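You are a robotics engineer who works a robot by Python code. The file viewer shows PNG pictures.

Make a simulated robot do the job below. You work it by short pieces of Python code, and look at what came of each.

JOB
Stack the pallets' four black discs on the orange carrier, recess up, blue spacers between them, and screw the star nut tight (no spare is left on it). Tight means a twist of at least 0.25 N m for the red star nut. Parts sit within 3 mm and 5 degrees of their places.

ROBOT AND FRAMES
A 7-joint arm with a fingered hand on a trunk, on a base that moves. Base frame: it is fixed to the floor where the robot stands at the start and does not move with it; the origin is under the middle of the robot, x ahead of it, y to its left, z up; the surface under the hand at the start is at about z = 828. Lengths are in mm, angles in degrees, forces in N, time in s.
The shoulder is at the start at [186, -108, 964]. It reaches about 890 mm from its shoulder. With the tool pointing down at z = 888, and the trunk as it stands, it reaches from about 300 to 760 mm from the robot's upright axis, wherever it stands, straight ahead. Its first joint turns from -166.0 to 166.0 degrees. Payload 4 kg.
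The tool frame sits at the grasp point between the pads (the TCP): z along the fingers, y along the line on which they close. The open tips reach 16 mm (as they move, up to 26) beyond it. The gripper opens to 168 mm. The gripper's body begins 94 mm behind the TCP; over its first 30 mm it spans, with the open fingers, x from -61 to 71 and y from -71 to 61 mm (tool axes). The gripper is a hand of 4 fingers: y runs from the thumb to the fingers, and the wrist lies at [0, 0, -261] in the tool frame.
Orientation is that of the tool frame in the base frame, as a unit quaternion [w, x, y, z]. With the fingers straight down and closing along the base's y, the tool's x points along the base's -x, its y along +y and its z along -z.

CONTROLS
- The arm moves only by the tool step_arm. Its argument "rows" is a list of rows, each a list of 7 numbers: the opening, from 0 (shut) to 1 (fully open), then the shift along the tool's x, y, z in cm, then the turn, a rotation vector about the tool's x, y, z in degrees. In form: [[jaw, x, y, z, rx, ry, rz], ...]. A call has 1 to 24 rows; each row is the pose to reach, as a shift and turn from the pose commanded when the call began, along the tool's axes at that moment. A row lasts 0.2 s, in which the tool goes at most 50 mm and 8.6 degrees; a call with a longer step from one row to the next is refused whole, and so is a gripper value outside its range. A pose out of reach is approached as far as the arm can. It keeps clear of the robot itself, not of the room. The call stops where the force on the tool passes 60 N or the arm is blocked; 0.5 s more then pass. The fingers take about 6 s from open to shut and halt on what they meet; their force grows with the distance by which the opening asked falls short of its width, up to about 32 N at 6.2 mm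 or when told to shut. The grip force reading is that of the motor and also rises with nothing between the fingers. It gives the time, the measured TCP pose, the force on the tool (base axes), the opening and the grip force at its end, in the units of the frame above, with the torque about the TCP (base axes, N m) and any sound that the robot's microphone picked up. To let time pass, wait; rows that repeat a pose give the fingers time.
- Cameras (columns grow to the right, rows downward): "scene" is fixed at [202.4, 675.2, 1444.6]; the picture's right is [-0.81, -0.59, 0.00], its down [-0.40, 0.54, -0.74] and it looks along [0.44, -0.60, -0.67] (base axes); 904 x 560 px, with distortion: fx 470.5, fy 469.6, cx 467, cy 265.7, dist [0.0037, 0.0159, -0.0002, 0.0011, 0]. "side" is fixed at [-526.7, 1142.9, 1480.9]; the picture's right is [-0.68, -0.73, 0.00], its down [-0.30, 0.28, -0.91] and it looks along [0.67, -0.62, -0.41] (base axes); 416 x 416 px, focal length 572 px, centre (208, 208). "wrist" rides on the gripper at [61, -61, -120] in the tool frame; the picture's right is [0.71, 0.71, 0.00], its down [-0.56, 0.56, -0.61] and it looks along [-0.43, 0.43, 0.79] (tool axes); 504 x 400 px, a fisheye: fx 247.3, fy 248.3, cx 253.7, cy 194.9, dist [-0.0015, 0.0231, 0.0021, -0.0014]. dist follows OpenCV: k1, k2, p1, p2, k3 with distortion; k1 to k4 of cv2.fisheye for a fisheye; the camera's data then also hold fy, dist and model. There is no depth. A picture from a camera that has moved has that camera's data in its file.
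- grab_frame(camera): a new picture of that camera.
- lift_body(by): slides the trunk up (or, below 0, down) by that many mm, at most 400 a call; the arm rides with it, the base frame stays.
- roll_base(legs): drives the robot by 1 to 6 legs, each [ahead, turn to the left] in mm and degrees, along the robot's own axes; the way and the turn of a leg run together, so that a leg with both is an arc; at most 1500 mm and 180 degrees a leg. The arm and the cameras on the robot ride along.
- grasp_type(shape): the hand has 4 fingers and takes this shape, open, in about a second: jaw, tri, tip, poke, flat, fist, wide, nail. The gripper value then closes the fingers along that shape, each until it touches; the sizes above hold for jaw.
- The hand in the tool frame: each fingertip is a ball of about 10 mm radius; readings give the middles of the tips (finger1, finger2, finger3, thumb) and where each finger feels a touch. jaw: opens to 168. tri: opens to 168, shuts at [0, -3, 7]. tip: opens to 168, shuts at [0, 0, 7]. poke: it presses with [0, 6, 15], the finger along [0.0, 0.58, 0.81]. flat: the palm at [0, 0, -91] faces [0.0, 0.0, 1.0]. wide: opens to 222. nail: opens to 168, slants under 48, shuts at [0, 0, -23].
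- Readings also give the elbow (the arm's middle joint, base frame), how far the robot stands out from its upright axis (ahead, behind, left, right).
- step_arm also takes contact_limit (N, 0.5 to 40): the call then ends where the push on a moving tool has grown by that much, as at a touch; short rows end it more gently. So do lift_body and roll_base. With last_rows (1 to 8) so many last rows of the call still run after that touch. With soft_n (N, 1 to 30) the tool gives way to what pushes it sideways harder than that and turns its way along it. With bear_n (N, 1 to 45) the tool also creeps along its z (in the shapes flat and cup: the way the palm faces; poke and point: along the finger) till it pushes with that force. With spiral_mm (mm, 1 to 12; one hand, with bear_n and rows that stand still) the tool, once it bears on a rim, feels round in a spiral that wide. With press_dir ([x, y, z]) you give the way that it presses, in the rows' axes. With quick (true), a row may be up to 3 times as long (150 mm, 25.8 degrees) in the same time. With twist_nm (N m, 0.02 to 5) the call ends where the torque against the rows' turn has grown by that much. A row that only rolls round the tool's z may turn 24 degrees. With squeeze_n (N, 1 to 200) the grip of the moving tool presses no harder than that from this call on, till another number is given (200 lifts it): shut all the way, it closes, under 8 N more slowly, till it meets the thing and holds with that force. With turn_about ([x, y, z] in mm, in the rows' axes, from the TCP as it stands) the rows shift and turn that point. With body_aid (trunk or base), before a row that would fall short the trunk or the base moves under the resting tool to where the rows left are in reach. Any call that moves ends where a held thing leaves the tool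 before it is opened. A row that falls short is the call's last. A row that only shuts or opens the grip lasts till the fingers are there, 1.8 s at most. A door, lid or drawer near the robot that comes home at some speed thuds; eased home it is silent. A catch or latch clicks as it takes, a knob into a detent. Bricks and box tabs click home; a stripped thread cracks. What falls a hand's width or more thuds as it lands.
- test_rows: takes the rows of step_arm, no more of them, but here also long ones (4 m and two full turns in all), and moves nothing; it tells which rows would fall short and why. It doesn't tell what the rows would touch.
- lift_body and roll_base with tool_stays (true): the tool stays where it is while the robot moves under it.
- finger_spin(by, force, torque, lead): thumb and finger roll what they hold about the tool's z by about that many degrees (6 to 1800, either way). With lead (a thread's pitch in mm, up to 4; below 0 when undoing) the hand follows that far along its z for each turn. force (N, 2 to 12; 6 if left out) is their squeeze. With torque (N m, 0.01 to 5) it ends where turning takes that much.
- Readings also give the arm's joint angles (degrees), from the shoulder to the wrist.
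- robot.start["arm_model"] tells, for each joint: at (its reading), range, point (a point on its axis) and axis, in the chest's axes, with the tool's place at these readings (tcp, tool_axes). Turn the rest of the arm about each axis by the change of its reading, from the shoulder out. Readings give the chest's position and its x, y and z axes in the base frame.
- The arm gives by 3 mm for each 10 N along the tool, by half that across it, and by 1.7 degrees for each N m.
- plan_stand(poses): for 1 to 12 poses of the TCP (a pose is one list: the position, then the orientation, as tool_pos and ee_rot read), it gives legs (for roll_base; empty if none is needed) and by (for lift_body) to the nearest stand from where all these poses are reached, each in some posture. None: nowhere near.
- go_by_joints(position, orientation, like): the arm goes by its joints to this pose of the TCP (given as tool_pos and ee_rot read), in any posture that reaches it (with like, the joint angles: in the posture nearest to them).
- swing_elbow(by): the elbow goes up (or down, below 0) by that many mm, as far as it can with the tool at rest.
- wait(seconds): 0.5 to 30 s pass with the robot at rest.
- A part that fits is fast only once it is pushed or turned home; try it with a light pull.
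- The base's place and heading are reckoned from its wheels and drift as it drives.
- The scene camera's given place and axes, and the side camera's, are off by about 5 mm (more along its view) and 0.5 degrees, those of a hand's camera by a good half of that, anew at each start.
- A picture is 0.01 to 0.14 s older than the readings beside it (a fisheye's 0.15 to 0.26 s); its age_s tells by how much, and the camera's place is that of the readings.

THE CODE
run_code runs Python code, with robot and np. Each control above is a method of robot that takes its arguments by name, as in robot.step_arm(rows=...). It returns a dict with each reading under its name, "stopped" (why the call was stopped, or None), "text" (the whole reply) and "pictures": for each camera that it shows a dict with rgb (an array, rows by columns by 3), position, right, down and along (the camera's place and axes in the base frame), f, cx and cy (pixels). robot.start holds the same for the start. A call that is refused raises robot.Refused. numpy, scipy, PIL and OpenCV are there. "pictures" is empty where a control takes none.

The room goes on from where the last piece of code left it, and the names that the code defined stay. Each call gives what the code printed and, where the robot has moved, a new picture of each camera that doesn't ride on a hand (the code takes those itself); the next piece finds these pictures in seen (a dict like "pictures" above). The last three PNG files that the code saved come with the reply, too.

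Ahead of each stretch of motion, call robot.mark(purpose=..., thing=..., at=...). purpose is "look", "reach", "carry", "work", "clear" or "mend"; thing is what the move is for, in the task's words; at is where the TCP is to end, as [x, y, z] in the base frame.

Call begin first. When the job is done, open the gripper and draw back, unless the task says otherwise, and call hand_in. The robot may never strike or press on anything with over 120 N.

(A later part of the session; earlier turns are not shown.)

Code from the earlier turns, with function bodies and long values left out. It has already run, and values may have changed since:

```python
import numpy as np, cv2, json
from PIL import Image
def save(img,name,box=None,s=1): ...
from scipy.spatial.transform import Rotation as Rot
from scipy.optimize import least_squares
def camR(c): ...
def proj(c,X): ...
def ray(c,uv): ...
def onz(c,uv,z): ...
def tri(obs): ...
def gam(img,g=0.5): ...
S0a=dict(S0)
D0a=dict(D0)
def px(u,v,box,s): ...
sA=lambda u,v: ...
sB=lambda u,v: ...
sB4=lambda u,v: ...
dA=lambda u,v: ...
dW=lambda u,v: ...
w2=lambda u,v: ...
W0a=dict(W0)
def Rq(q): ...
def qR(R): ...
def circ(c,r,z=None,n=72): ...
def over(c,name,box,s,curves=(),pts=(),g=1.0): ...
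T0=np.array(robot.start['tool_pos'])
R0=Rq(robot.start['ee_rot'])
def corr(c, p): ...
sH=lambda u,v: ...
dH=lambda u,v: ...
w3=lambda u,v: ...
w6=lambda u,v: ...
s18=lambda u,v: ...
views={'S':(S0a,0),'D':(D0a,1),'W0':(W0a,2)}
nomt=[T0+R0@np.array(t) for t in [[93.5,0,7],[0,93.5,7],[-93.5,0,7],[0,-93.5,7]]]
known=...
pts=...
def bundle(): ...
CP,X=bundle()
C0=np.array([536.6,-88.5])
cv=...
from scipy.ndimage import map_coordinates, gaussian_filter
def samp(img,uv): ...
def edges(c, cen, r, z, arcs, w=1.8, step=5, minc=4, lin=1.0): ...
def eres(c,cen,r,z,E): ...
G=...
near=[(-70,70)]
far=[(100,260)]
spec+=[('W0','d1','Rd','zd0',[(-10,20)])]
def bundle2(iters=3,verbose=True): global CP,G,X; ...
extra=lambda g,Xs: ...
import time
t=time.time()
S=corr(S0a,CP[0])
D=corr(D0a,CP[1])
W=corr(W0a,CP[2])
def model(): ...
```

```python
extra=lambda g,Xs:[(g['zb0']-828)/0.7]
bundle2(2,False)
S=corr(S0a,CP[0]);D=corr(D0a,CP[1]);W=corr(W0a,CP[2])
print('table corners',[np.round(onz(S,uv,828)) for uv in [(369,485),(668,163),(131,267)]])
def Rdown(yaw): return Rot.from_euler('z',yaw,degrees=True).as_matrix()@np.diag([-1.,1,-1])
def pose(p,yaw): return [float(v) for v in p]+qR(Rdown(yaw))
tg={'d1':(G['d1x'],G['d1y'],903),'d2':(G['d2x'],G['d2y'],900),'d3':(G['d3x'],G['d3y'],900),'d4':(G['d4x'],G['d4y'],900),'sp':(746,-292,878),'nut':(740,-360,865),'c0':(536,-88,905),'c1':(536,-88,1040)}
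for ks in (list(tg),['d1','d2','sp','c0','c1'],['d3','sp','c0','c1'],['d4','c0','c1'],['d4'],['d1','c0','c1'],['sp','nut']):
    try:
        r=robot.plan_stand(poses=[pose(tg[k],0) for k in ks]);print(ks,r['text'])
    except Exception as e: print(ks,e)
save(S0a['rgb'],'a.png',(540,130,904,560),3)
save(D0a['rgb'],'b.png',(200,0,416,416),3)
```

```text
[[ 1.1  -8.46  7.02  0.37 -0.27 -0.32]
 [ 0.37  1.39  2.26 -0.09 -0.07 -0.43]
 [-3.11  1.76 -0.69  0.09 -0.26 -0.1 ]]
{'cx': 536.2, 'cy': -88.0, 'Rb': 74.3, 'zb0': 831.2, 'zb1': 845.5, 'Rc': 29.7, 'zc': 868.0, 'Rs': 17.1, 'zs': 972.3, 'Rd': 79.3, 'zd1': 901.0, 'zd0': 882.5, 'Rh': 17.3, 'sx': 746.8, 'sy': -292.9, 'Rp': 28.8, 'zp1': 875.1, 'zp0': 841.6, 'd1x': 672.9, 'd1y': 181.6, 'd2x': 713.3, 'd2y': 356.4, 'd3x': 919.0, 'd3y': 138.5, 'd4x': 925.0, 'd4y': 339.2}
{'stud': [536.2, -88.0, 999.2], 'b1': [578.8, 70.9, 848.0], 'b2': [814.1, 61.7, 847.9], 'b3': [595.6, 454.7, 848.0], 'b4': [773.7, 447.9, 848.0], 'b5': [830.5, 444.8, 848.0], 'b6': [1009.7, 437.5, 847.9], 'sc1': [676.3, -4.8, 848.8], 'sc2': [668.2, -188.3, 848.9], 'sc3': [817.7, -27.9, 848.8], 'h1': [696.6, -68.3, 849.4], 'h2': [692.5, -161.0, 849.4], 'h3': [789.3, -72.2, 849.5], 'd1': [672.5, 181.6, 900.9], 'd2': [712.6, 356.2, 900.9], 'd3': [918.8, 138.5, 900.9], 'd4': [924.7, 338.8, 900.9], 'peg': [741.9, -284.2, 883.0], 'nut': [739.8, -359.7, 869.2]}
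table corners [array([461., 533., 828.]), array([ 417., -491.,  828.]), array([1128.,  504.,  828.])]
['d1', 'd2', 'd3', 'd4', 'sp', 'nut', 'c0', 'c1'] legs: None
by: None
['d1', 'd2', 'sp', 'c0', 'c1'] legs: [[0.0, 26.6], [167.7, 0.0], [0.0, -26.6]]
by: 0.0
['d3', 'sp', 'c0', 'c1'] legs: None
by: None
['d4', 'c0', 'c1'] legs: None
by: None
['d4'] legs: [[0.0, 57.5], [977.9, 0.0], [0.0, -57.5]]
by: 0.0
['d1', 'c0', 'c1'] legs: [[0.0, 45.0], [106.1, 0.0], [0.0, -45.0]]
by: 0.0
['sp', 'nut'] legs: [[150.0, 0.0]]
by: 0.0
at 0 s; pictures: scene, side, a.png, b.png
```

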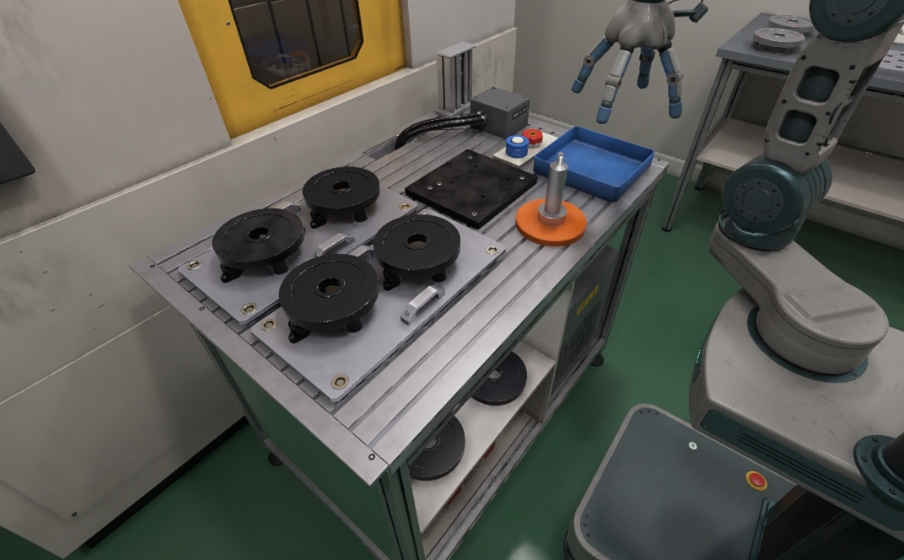

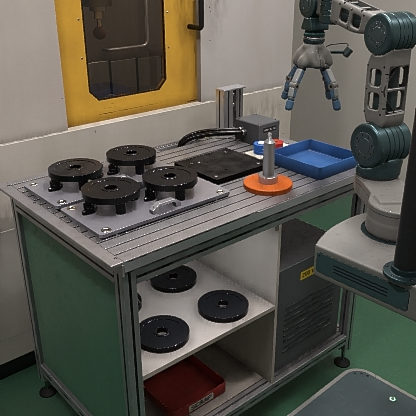

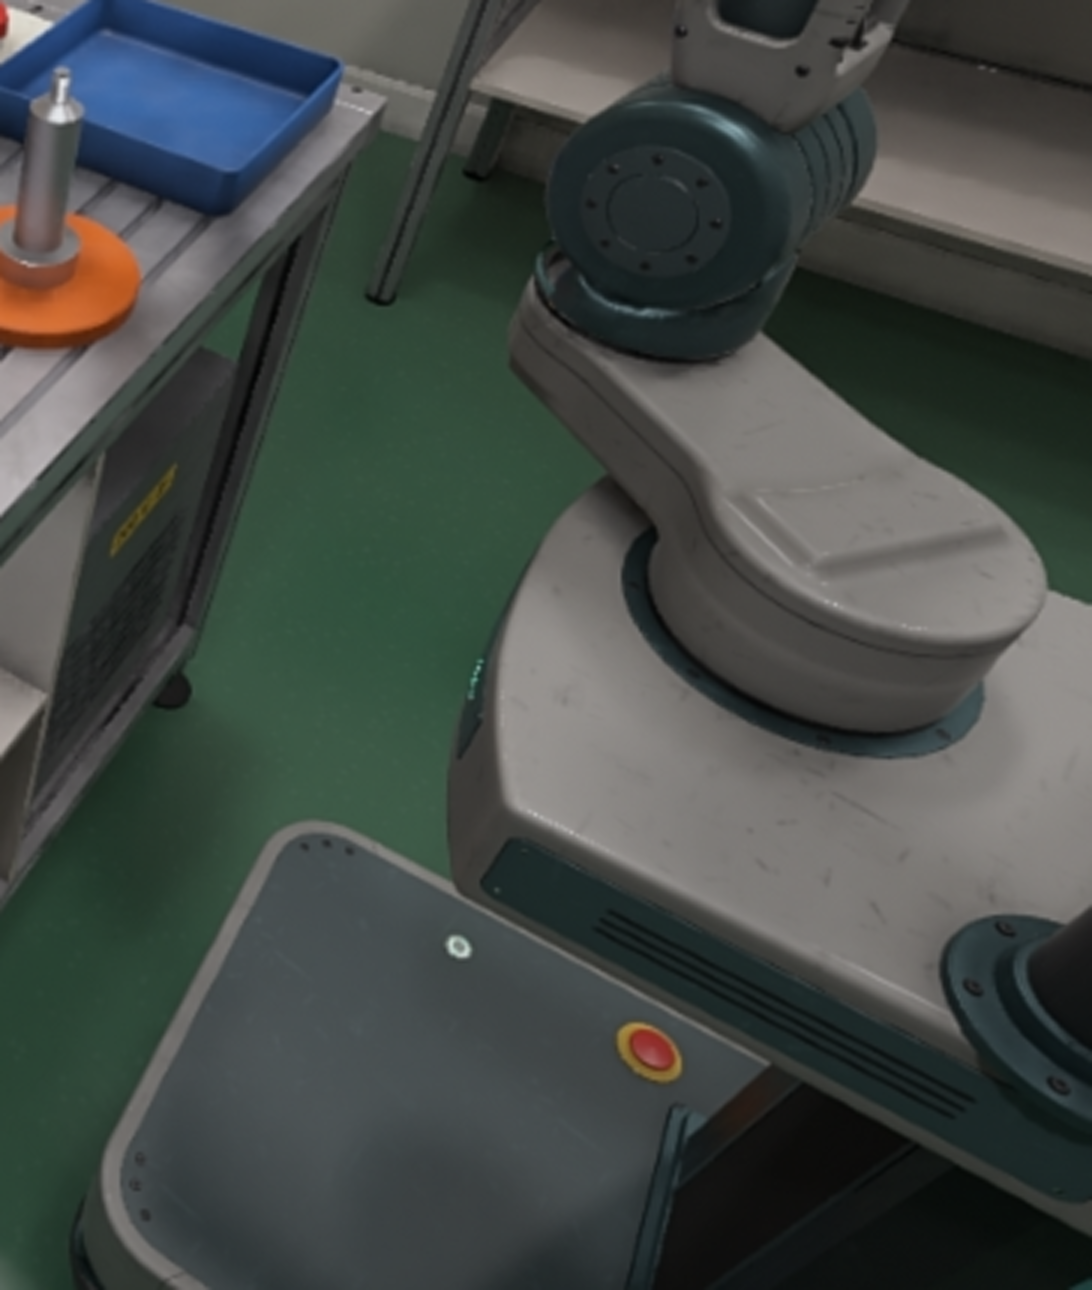

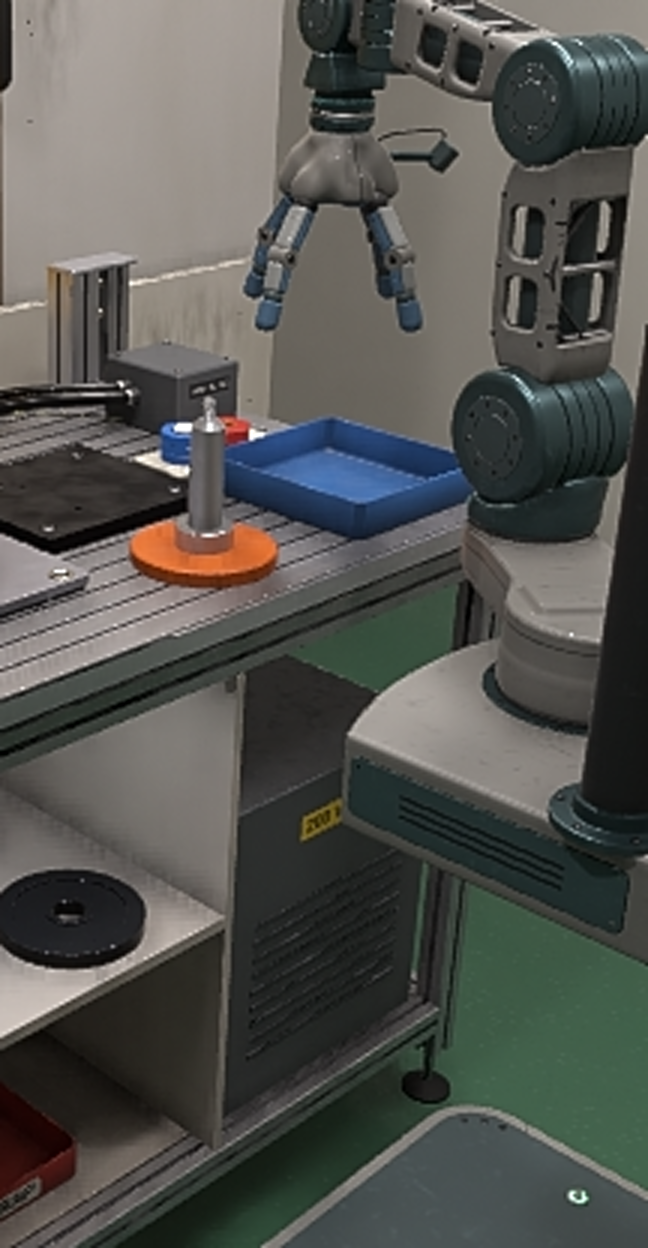

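```python
s3=lambda u,v:px(u,v,(540,130),3);d3=lambda u,v:px(u,v,(200,0),3)
print('base screw',tri([(S,s3(326,843)),(D,d3(480,1117))]))
print('base led',tri([(S,s3(458,946)),(D,d3(577,1196))]))
print('foot',tri([(S,s3(170,690)),(D,d3(426,1085))]))
print('chest corner',tri([(S,s3(512,812)),(D,d3(352,735))]))
print('label',tri([(S,s3(143,510)),(D,d3(325,818))]))
print('divider bottom', tri([(S,(546,421)),(D,d3(218,1147))]), 'shelf corner',tri([(S,(557,364)),(D,d3(222,917))]))
zb=tri([(S,s3(326,843)),(D,d3(480,1117))])[0][2]
print([np.round(onz(S,s3(*uv),zb)) for uv in [(272,840),(200,968),(107,1140),(135,1186),(345,826),(450,882)]])
print([np.round(onz(S,s3(*uv),80)) for uv in [(72,1240),(85,1200)]])
def rows_for(p0,R0_,poses,jaws):
    rows=[]
    for (p,R),j in zip(poses,jaws):
        rows.append([float(j)]+[float(v) for v in R0_.T@(np.array(p)-p0)/10]+[float(v) for v in Rot.from_matrix(R0_.T@R).as_rotvec(degrees=True)])
    return rows
for z in (900,840):
  for x in (755,765,770,775,780):
    r=robot.test_rows(rows=rows_for(T0,R0,[((600,0,1000),Rdown(0)),((x,2,z),Rdown(0))],[1,1]));print(x,z,r['text'])
```

```text
base screw (array([ 207.70955123, -187.9940309 ,  264.31425459]), [array([-0.1,  0.1]), array([ 0.1, -0.1])])
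base led (array([  79.01945251, -164.15199368,  257.0714506 ]), [array([ 0.1, -0.1]), array([-0.1,  0.1])])
foot (array([ 434.42211277, -450.4677713 ,   26.52365359]), [array([-0.1,  0. ]), array([ 0.1, -0. ])])
chest corner (array([145.01843118, 188.83853138, 877.98695263]), [array([ 0.9, -0.7]), array([-0.5,  0.4])])
label (array([ 464.78389456, -238.63247804,  503.00863266]), [array([-2. ,  1.6]), array([ 1.7, -1.3])])
divider bottom (array([441.56570162, -47.87926263, 161.81811695]), [array([-1. ,  0.6]), array([ 1. , -0.4])]) shelf corner (array([435.3870039 , -24.28811924, 479.83944649]), [array([-0.3,  0.2]), array([ 0.2, -0.1])])
[array([ 249., -162.,  264.]), array([253.,  -8., 264.]), array([255., 167., 264.]), array([223., 184., 264.]), array([ 200., -216.,  264.]), array([ 104., -216.,  264.])]
[array([250., 181.,  80.]), array([256., 146.,  80.])]
755 900 every row is in reach
fingertips at the last pose, as now bent (base frame): [[662.0, 2.0, 892.0], [755.0, 95.0, 892.0], [848.0, 2.0, 892.0], [755.0, -91.0, 892.0]]
765 900 every row is in reach
fingertips at the last pose, as now bent (base frame): [[672.0, 2.0, 892.0], [765.0, 95.0, 892.0], [858.0, 2.0, 892.0], [765.0, -91.0, 892.0]]
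770 900 every row is in reach
fingertips at the last pose, as now bent (base frame): [[677.0, 2.0, 892.0], [770.0, 95.0, 892.0], [863.0, 2.0, 892.0], [770.0, -91.0, 892.0]]
775 900 would fall short: row 2 (row 2: the arm can't take that pose from this posture; short by 8.0 mm and 0.0 degrees; the last pose is in reach with the trunk moved by 50.0 mm; with body_aid the robot looks for a place from which the rows are in reach)
fingertips at the last pose, as now bent (base frame): [[682.0, 2.0, 892.0], [775.0, 95.0, 892.0], [868.0, 2.0, 892.0], [775.0, -91.0, 892.0]]
780 900 would fall short: row 2 (row 2: the arm can't take that pose from this posture; short by 15.0 mm and 0.0 degrees; no clear posture reaches the last pose from here; it does with the base 100.0 mm ahead and 0.0 to the left; it does with the tool turned by [11.0, -11.0, 0.0] degrees about the base axes; with body_aid the robot looks for a place from which the rows are in reach)
fingertips at the last pose, as now bent (base frame): [[687.0, 2.0, 892.0], [780.0, 95.0, 892.0], [873.0, 2.0, 892.0], [780.0, -91.0, 892.0]]
755 840 every row is in reach
fingertips at the last pose, as now bent (base frame): [[662.0, 2.0, 832.0], [755.0, 95.0, 832.0], [848.0, 2.0, 832.0], [755.0, -91.0, 832.0]]
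765 840 every row is in reach
fingertips at the last pose, as now bent (base frame): [[672.0, 2.0, 832.0], [765.0, 95.0, 832.0], [858.0, 2.0, 832.0], [765.0, -91.0, 832.0]]
770 840 every row is in reach
fingertips at the last pose, as now bent (base frame): [[677.0, 2.0, 832.0], [770.0, 95.0, 832.0], [863.0, 2.0, 832.0], [770.0, -91.0, 832.0]]
775 840 every row is in reach
fingertips at the last pose, as now bent (base frame): [[682.0, 2.0, 832.0], [775.0, 95.0, 832.0], [868.0, 2.0, 832.0], [775.0, -91.0, 832.0]]
780 840 every row is in reach
fingertips at the last pose, as now bent (base frame): [[687.0, 2.0, 832.0], [780.0, 95.0, 832.0], [873.0, 2.0, 832.0], [780.0, -91.0, 832.0]]
at 0 s; pictures: scene, side
```

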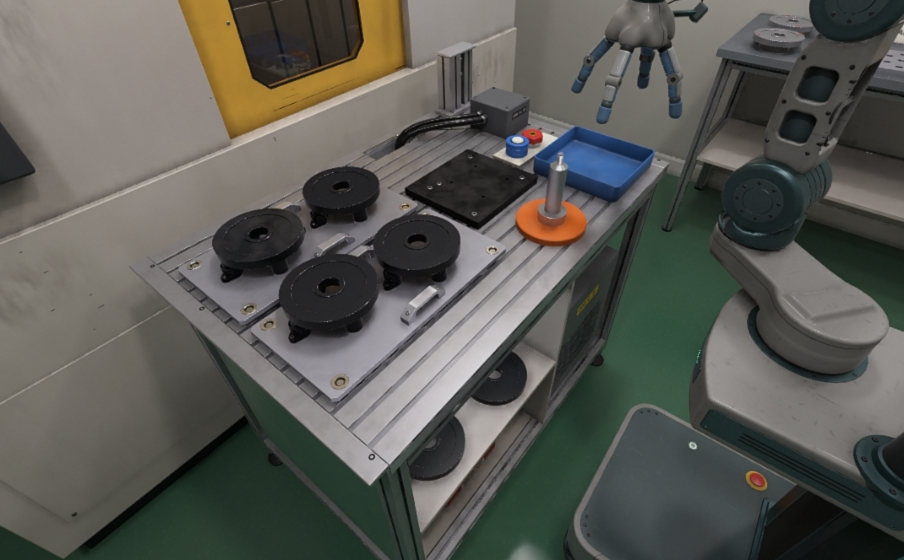

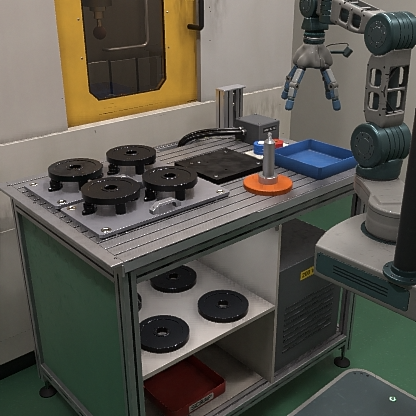

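```python
def line(a,b,n=60): return np.linspace(np.array(a,float),np.array(b,float),n)
ex=lambda y:437.0+0.043*y
cv=[line((ex(-491),-491,z),(ex(533),533,z),120) for z in (831,480,160,100)]+[line((ex(y),y,0),(ex(y),y,831)) for y in (-491,533,-25)]
over(S,'a.png',(340,140,690,560),3,cv,g=0.6)
over(D,'b.png',(100,170,380,416),5,cv,g=0.6)
```

```text
at 0 s; pictures: a.png, b.png
```

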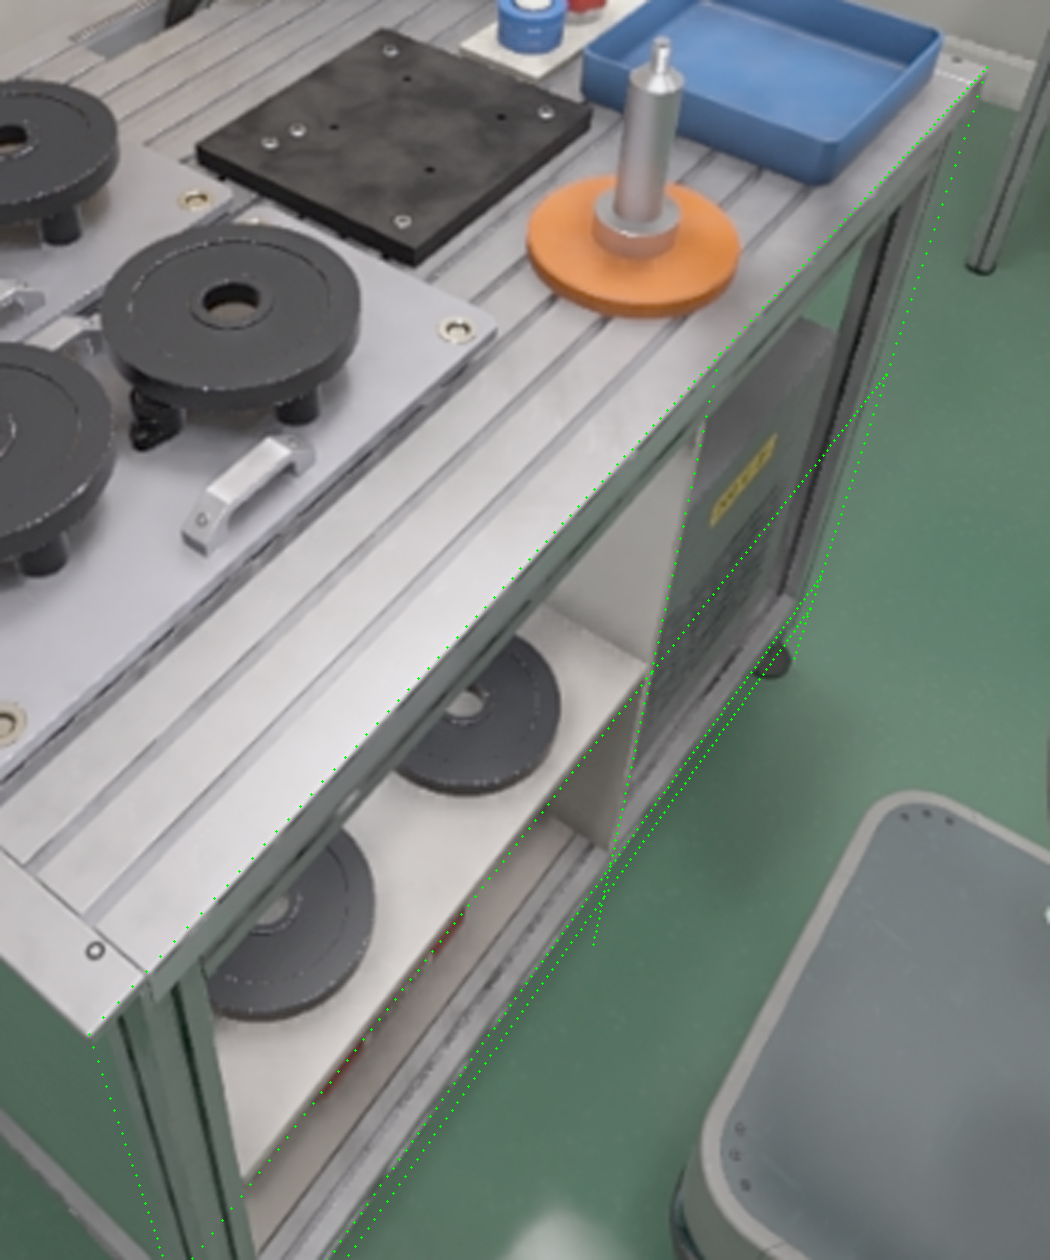

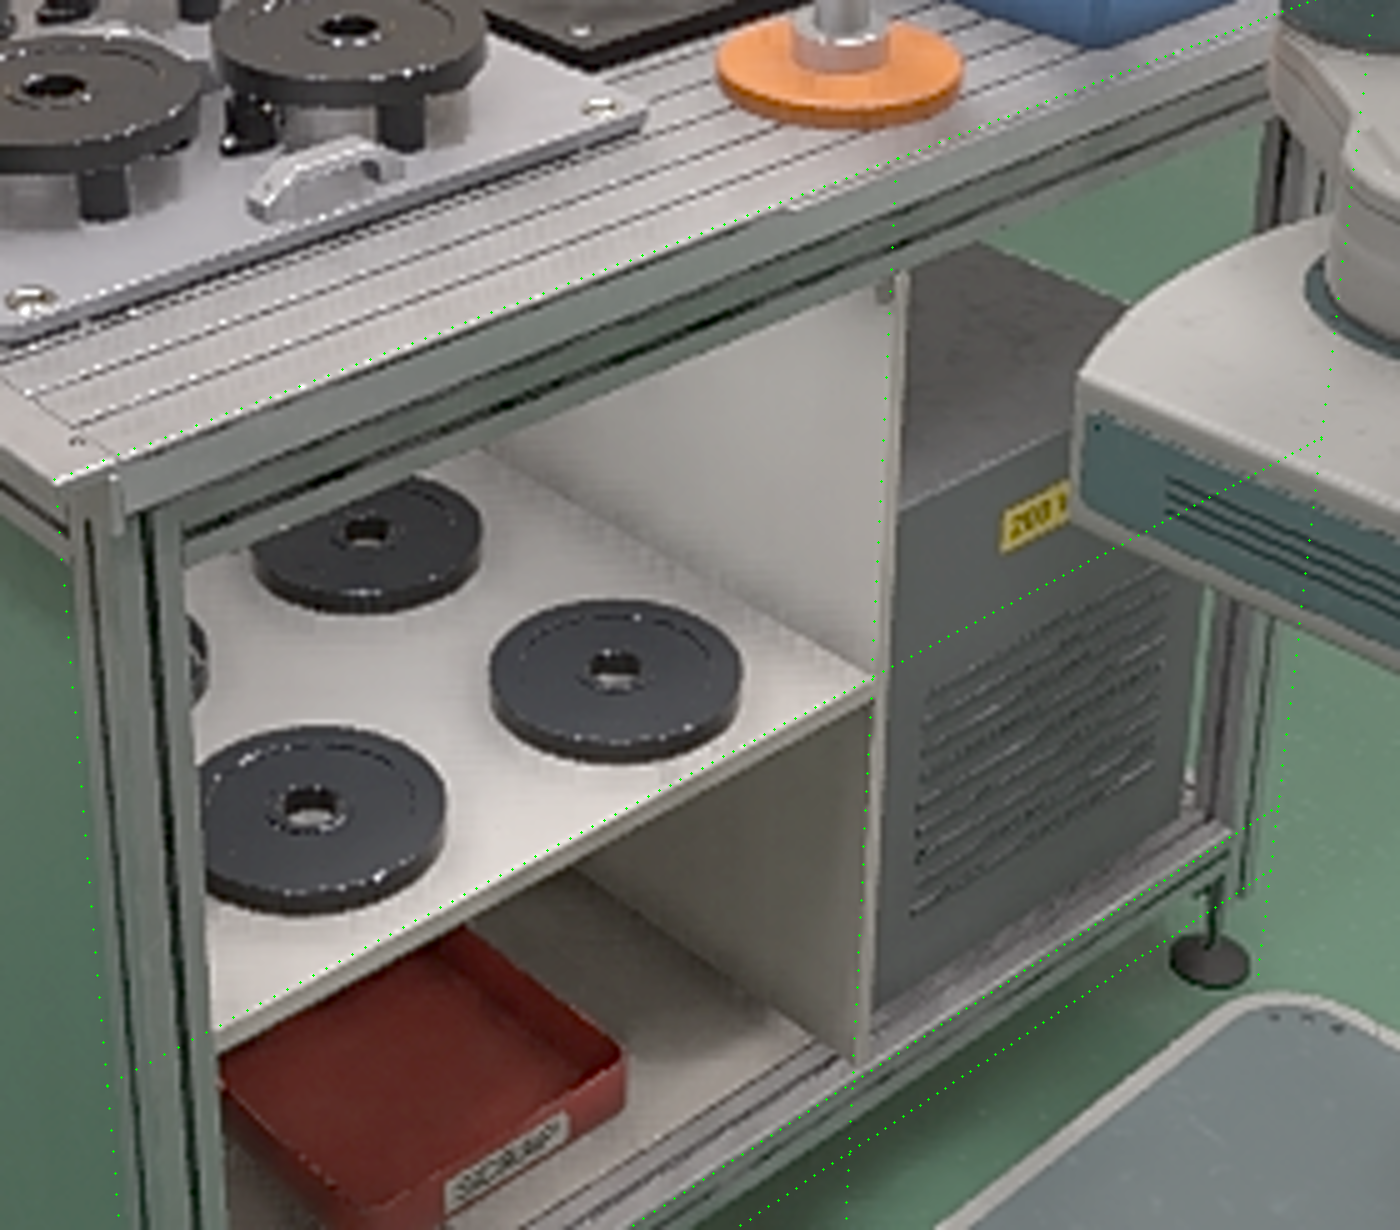

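```python
def show(r,keys=('t','stopped','tool_pos','force','moment','finger_gap','grasp_force','fingertips','joint angles')):
    print(r['text'])
robot.mark(purpose='reach',thing='black discs on the pallets',at=[637,-58,1155])
r=robot.lift_body(by=60)
r=robot.roll_base(legs=[[0,57],[175,0],[0,-59.5]]);show(r)
last=r
def grab(cam,n=3):
    ps=[robot.grab_frame(camera=cam)['pictures'][cam] for i in range(n)]
    c=dict(ps[-1]);c['rgb']=np.mean([p['rgb'].astype(float) for p in ps],0).round().astype(np.uint8);return c
W1=grab('wrist');S1=grab('scene');D1=grab('side');r1=r
def tipsw(r): return [np.array(r['tool_pos'])+Rq(r['ee_rot'])@np.array(t) for t in r['fingertips']]
over(corr(W1,CP[2]),'w.png',(0,0,504,400),3,model(),g=0.7)
over(corr(S1,CP[0]),'a.png',(450,0,904,560),2,model(),pts=tipsw(r),g=0.7)
```

```text
t: 7.9
tool_pos: [561.9, -38.6, 1153.7]
ee_rot: [-0.001, -0.001, 1.0, 0.0]
force: [-1.3, -0.2, -0.5]
moment: [-0.04, -0.02, -0.01]
finger_gap: 167.7
grasp_force: 0.0
shape: jaw
fingertips: [[93.5, 0.2, 7.0], [0.7, 92.7, 6.7], [-93.6, -0.6, 7.1], [-0.2, -93.0, 7.1]]
joint angles: [40.5, -26.1, -6.0, 94.0, 0.1, 92.0, -104.6]
elbow: [284.4, 31.8, 1368.5]
trunk travel left (down, up): [-588.0, 2.0]
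robot x, y, heading: [91.8, 139.4, -0.3]
stands out: [575.0, 255.0, 267.0, 286.0]
chest position: [92.7, 140.0, 1103.9]
chest axes: [[1.0, 0.0009, 0.0], [-0.0009, 1.0, 0.0], [0.0, 0.0, 1.0]]
at 8 s; pictures: scene, side, w.png, a.png
```

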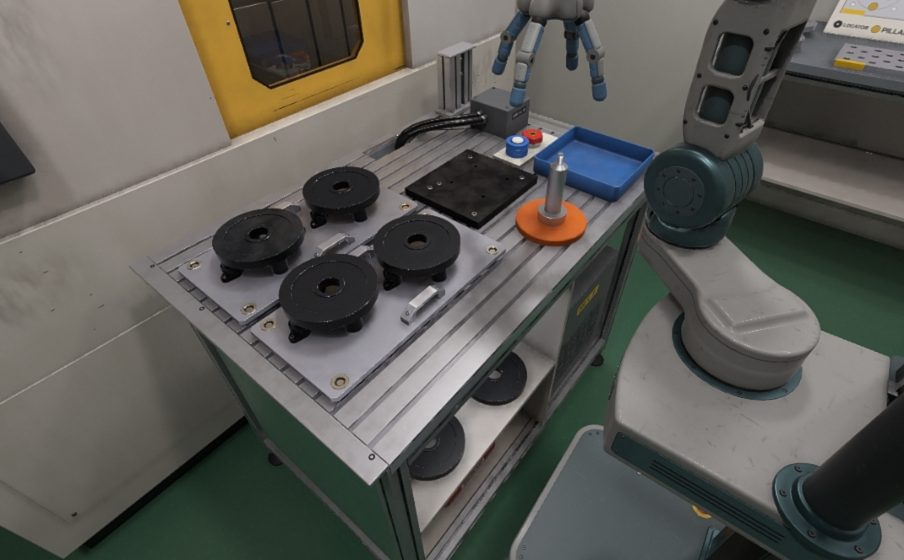

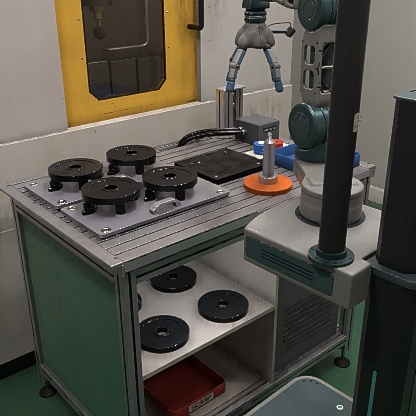

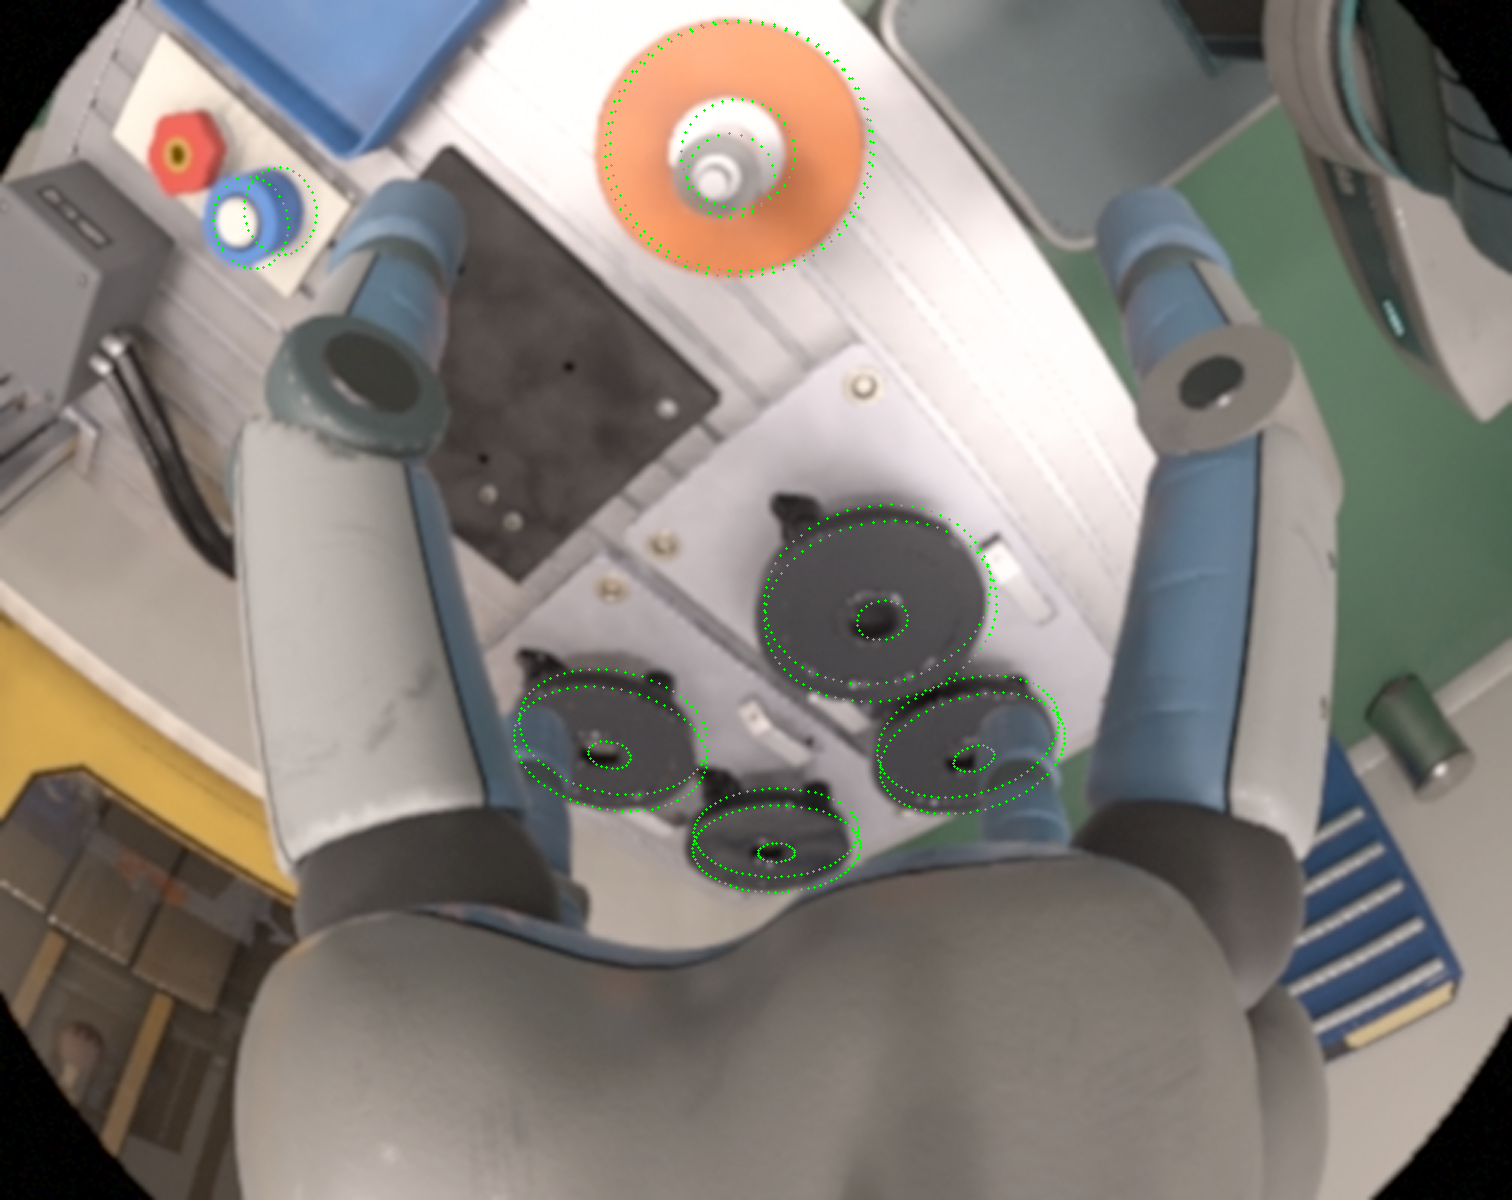

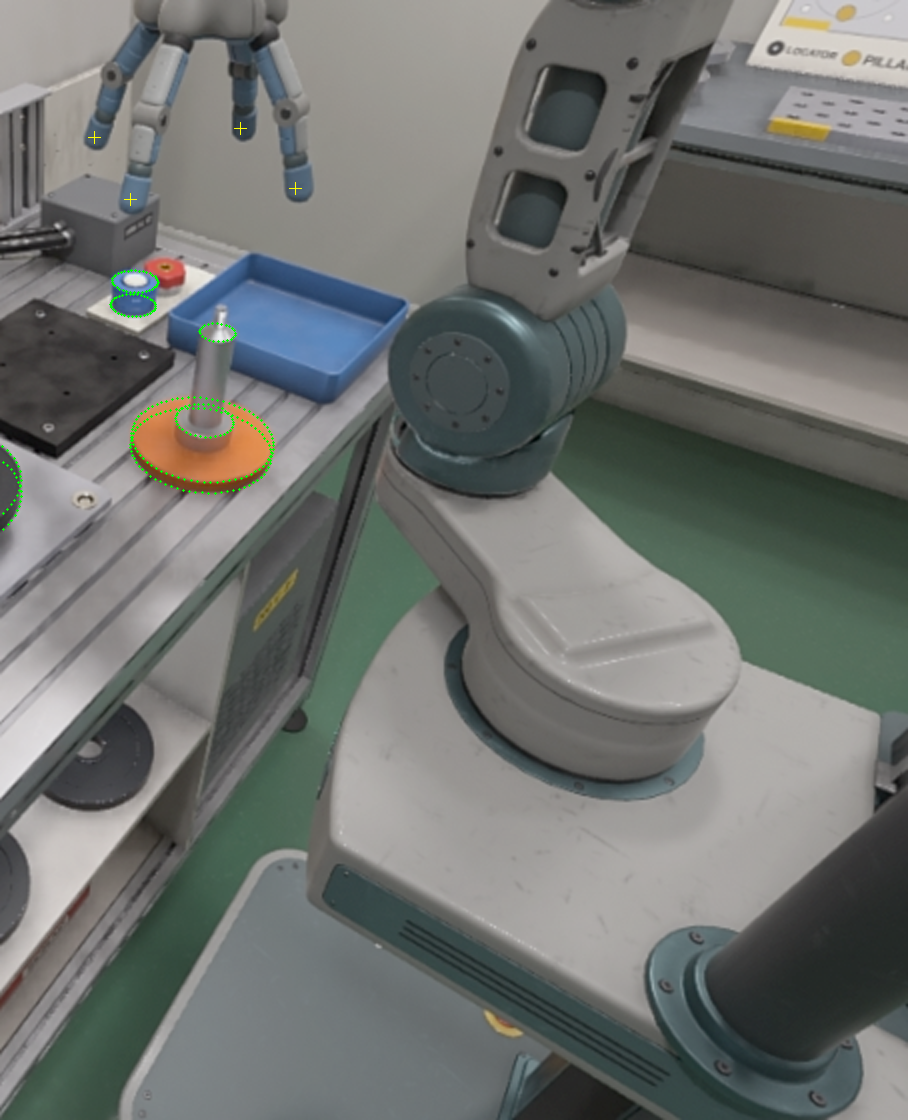

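```python
save(W1['rgb'],'w.png',(30,5,130,105),12)
save(gam(W1['rgb'],0.7),'a.png',(140,100,370,305),6)
im=np.hstack([cv2.resize(gam(S1['rgb'],.7)[0:115,480:620],None,fx=7,fy=7,interpolation=cv2.INTER_CUBIC),cv2.resize(gam(D1['rgb'],.7)[0:115,215:295],None,fx=7,fy=7,interpolation=cv2.INTER_CUBIC)])
Image.fromarray(im).save('b.png')
```

```text
at 8 s; pictures: w.png, a.png, b.png
```

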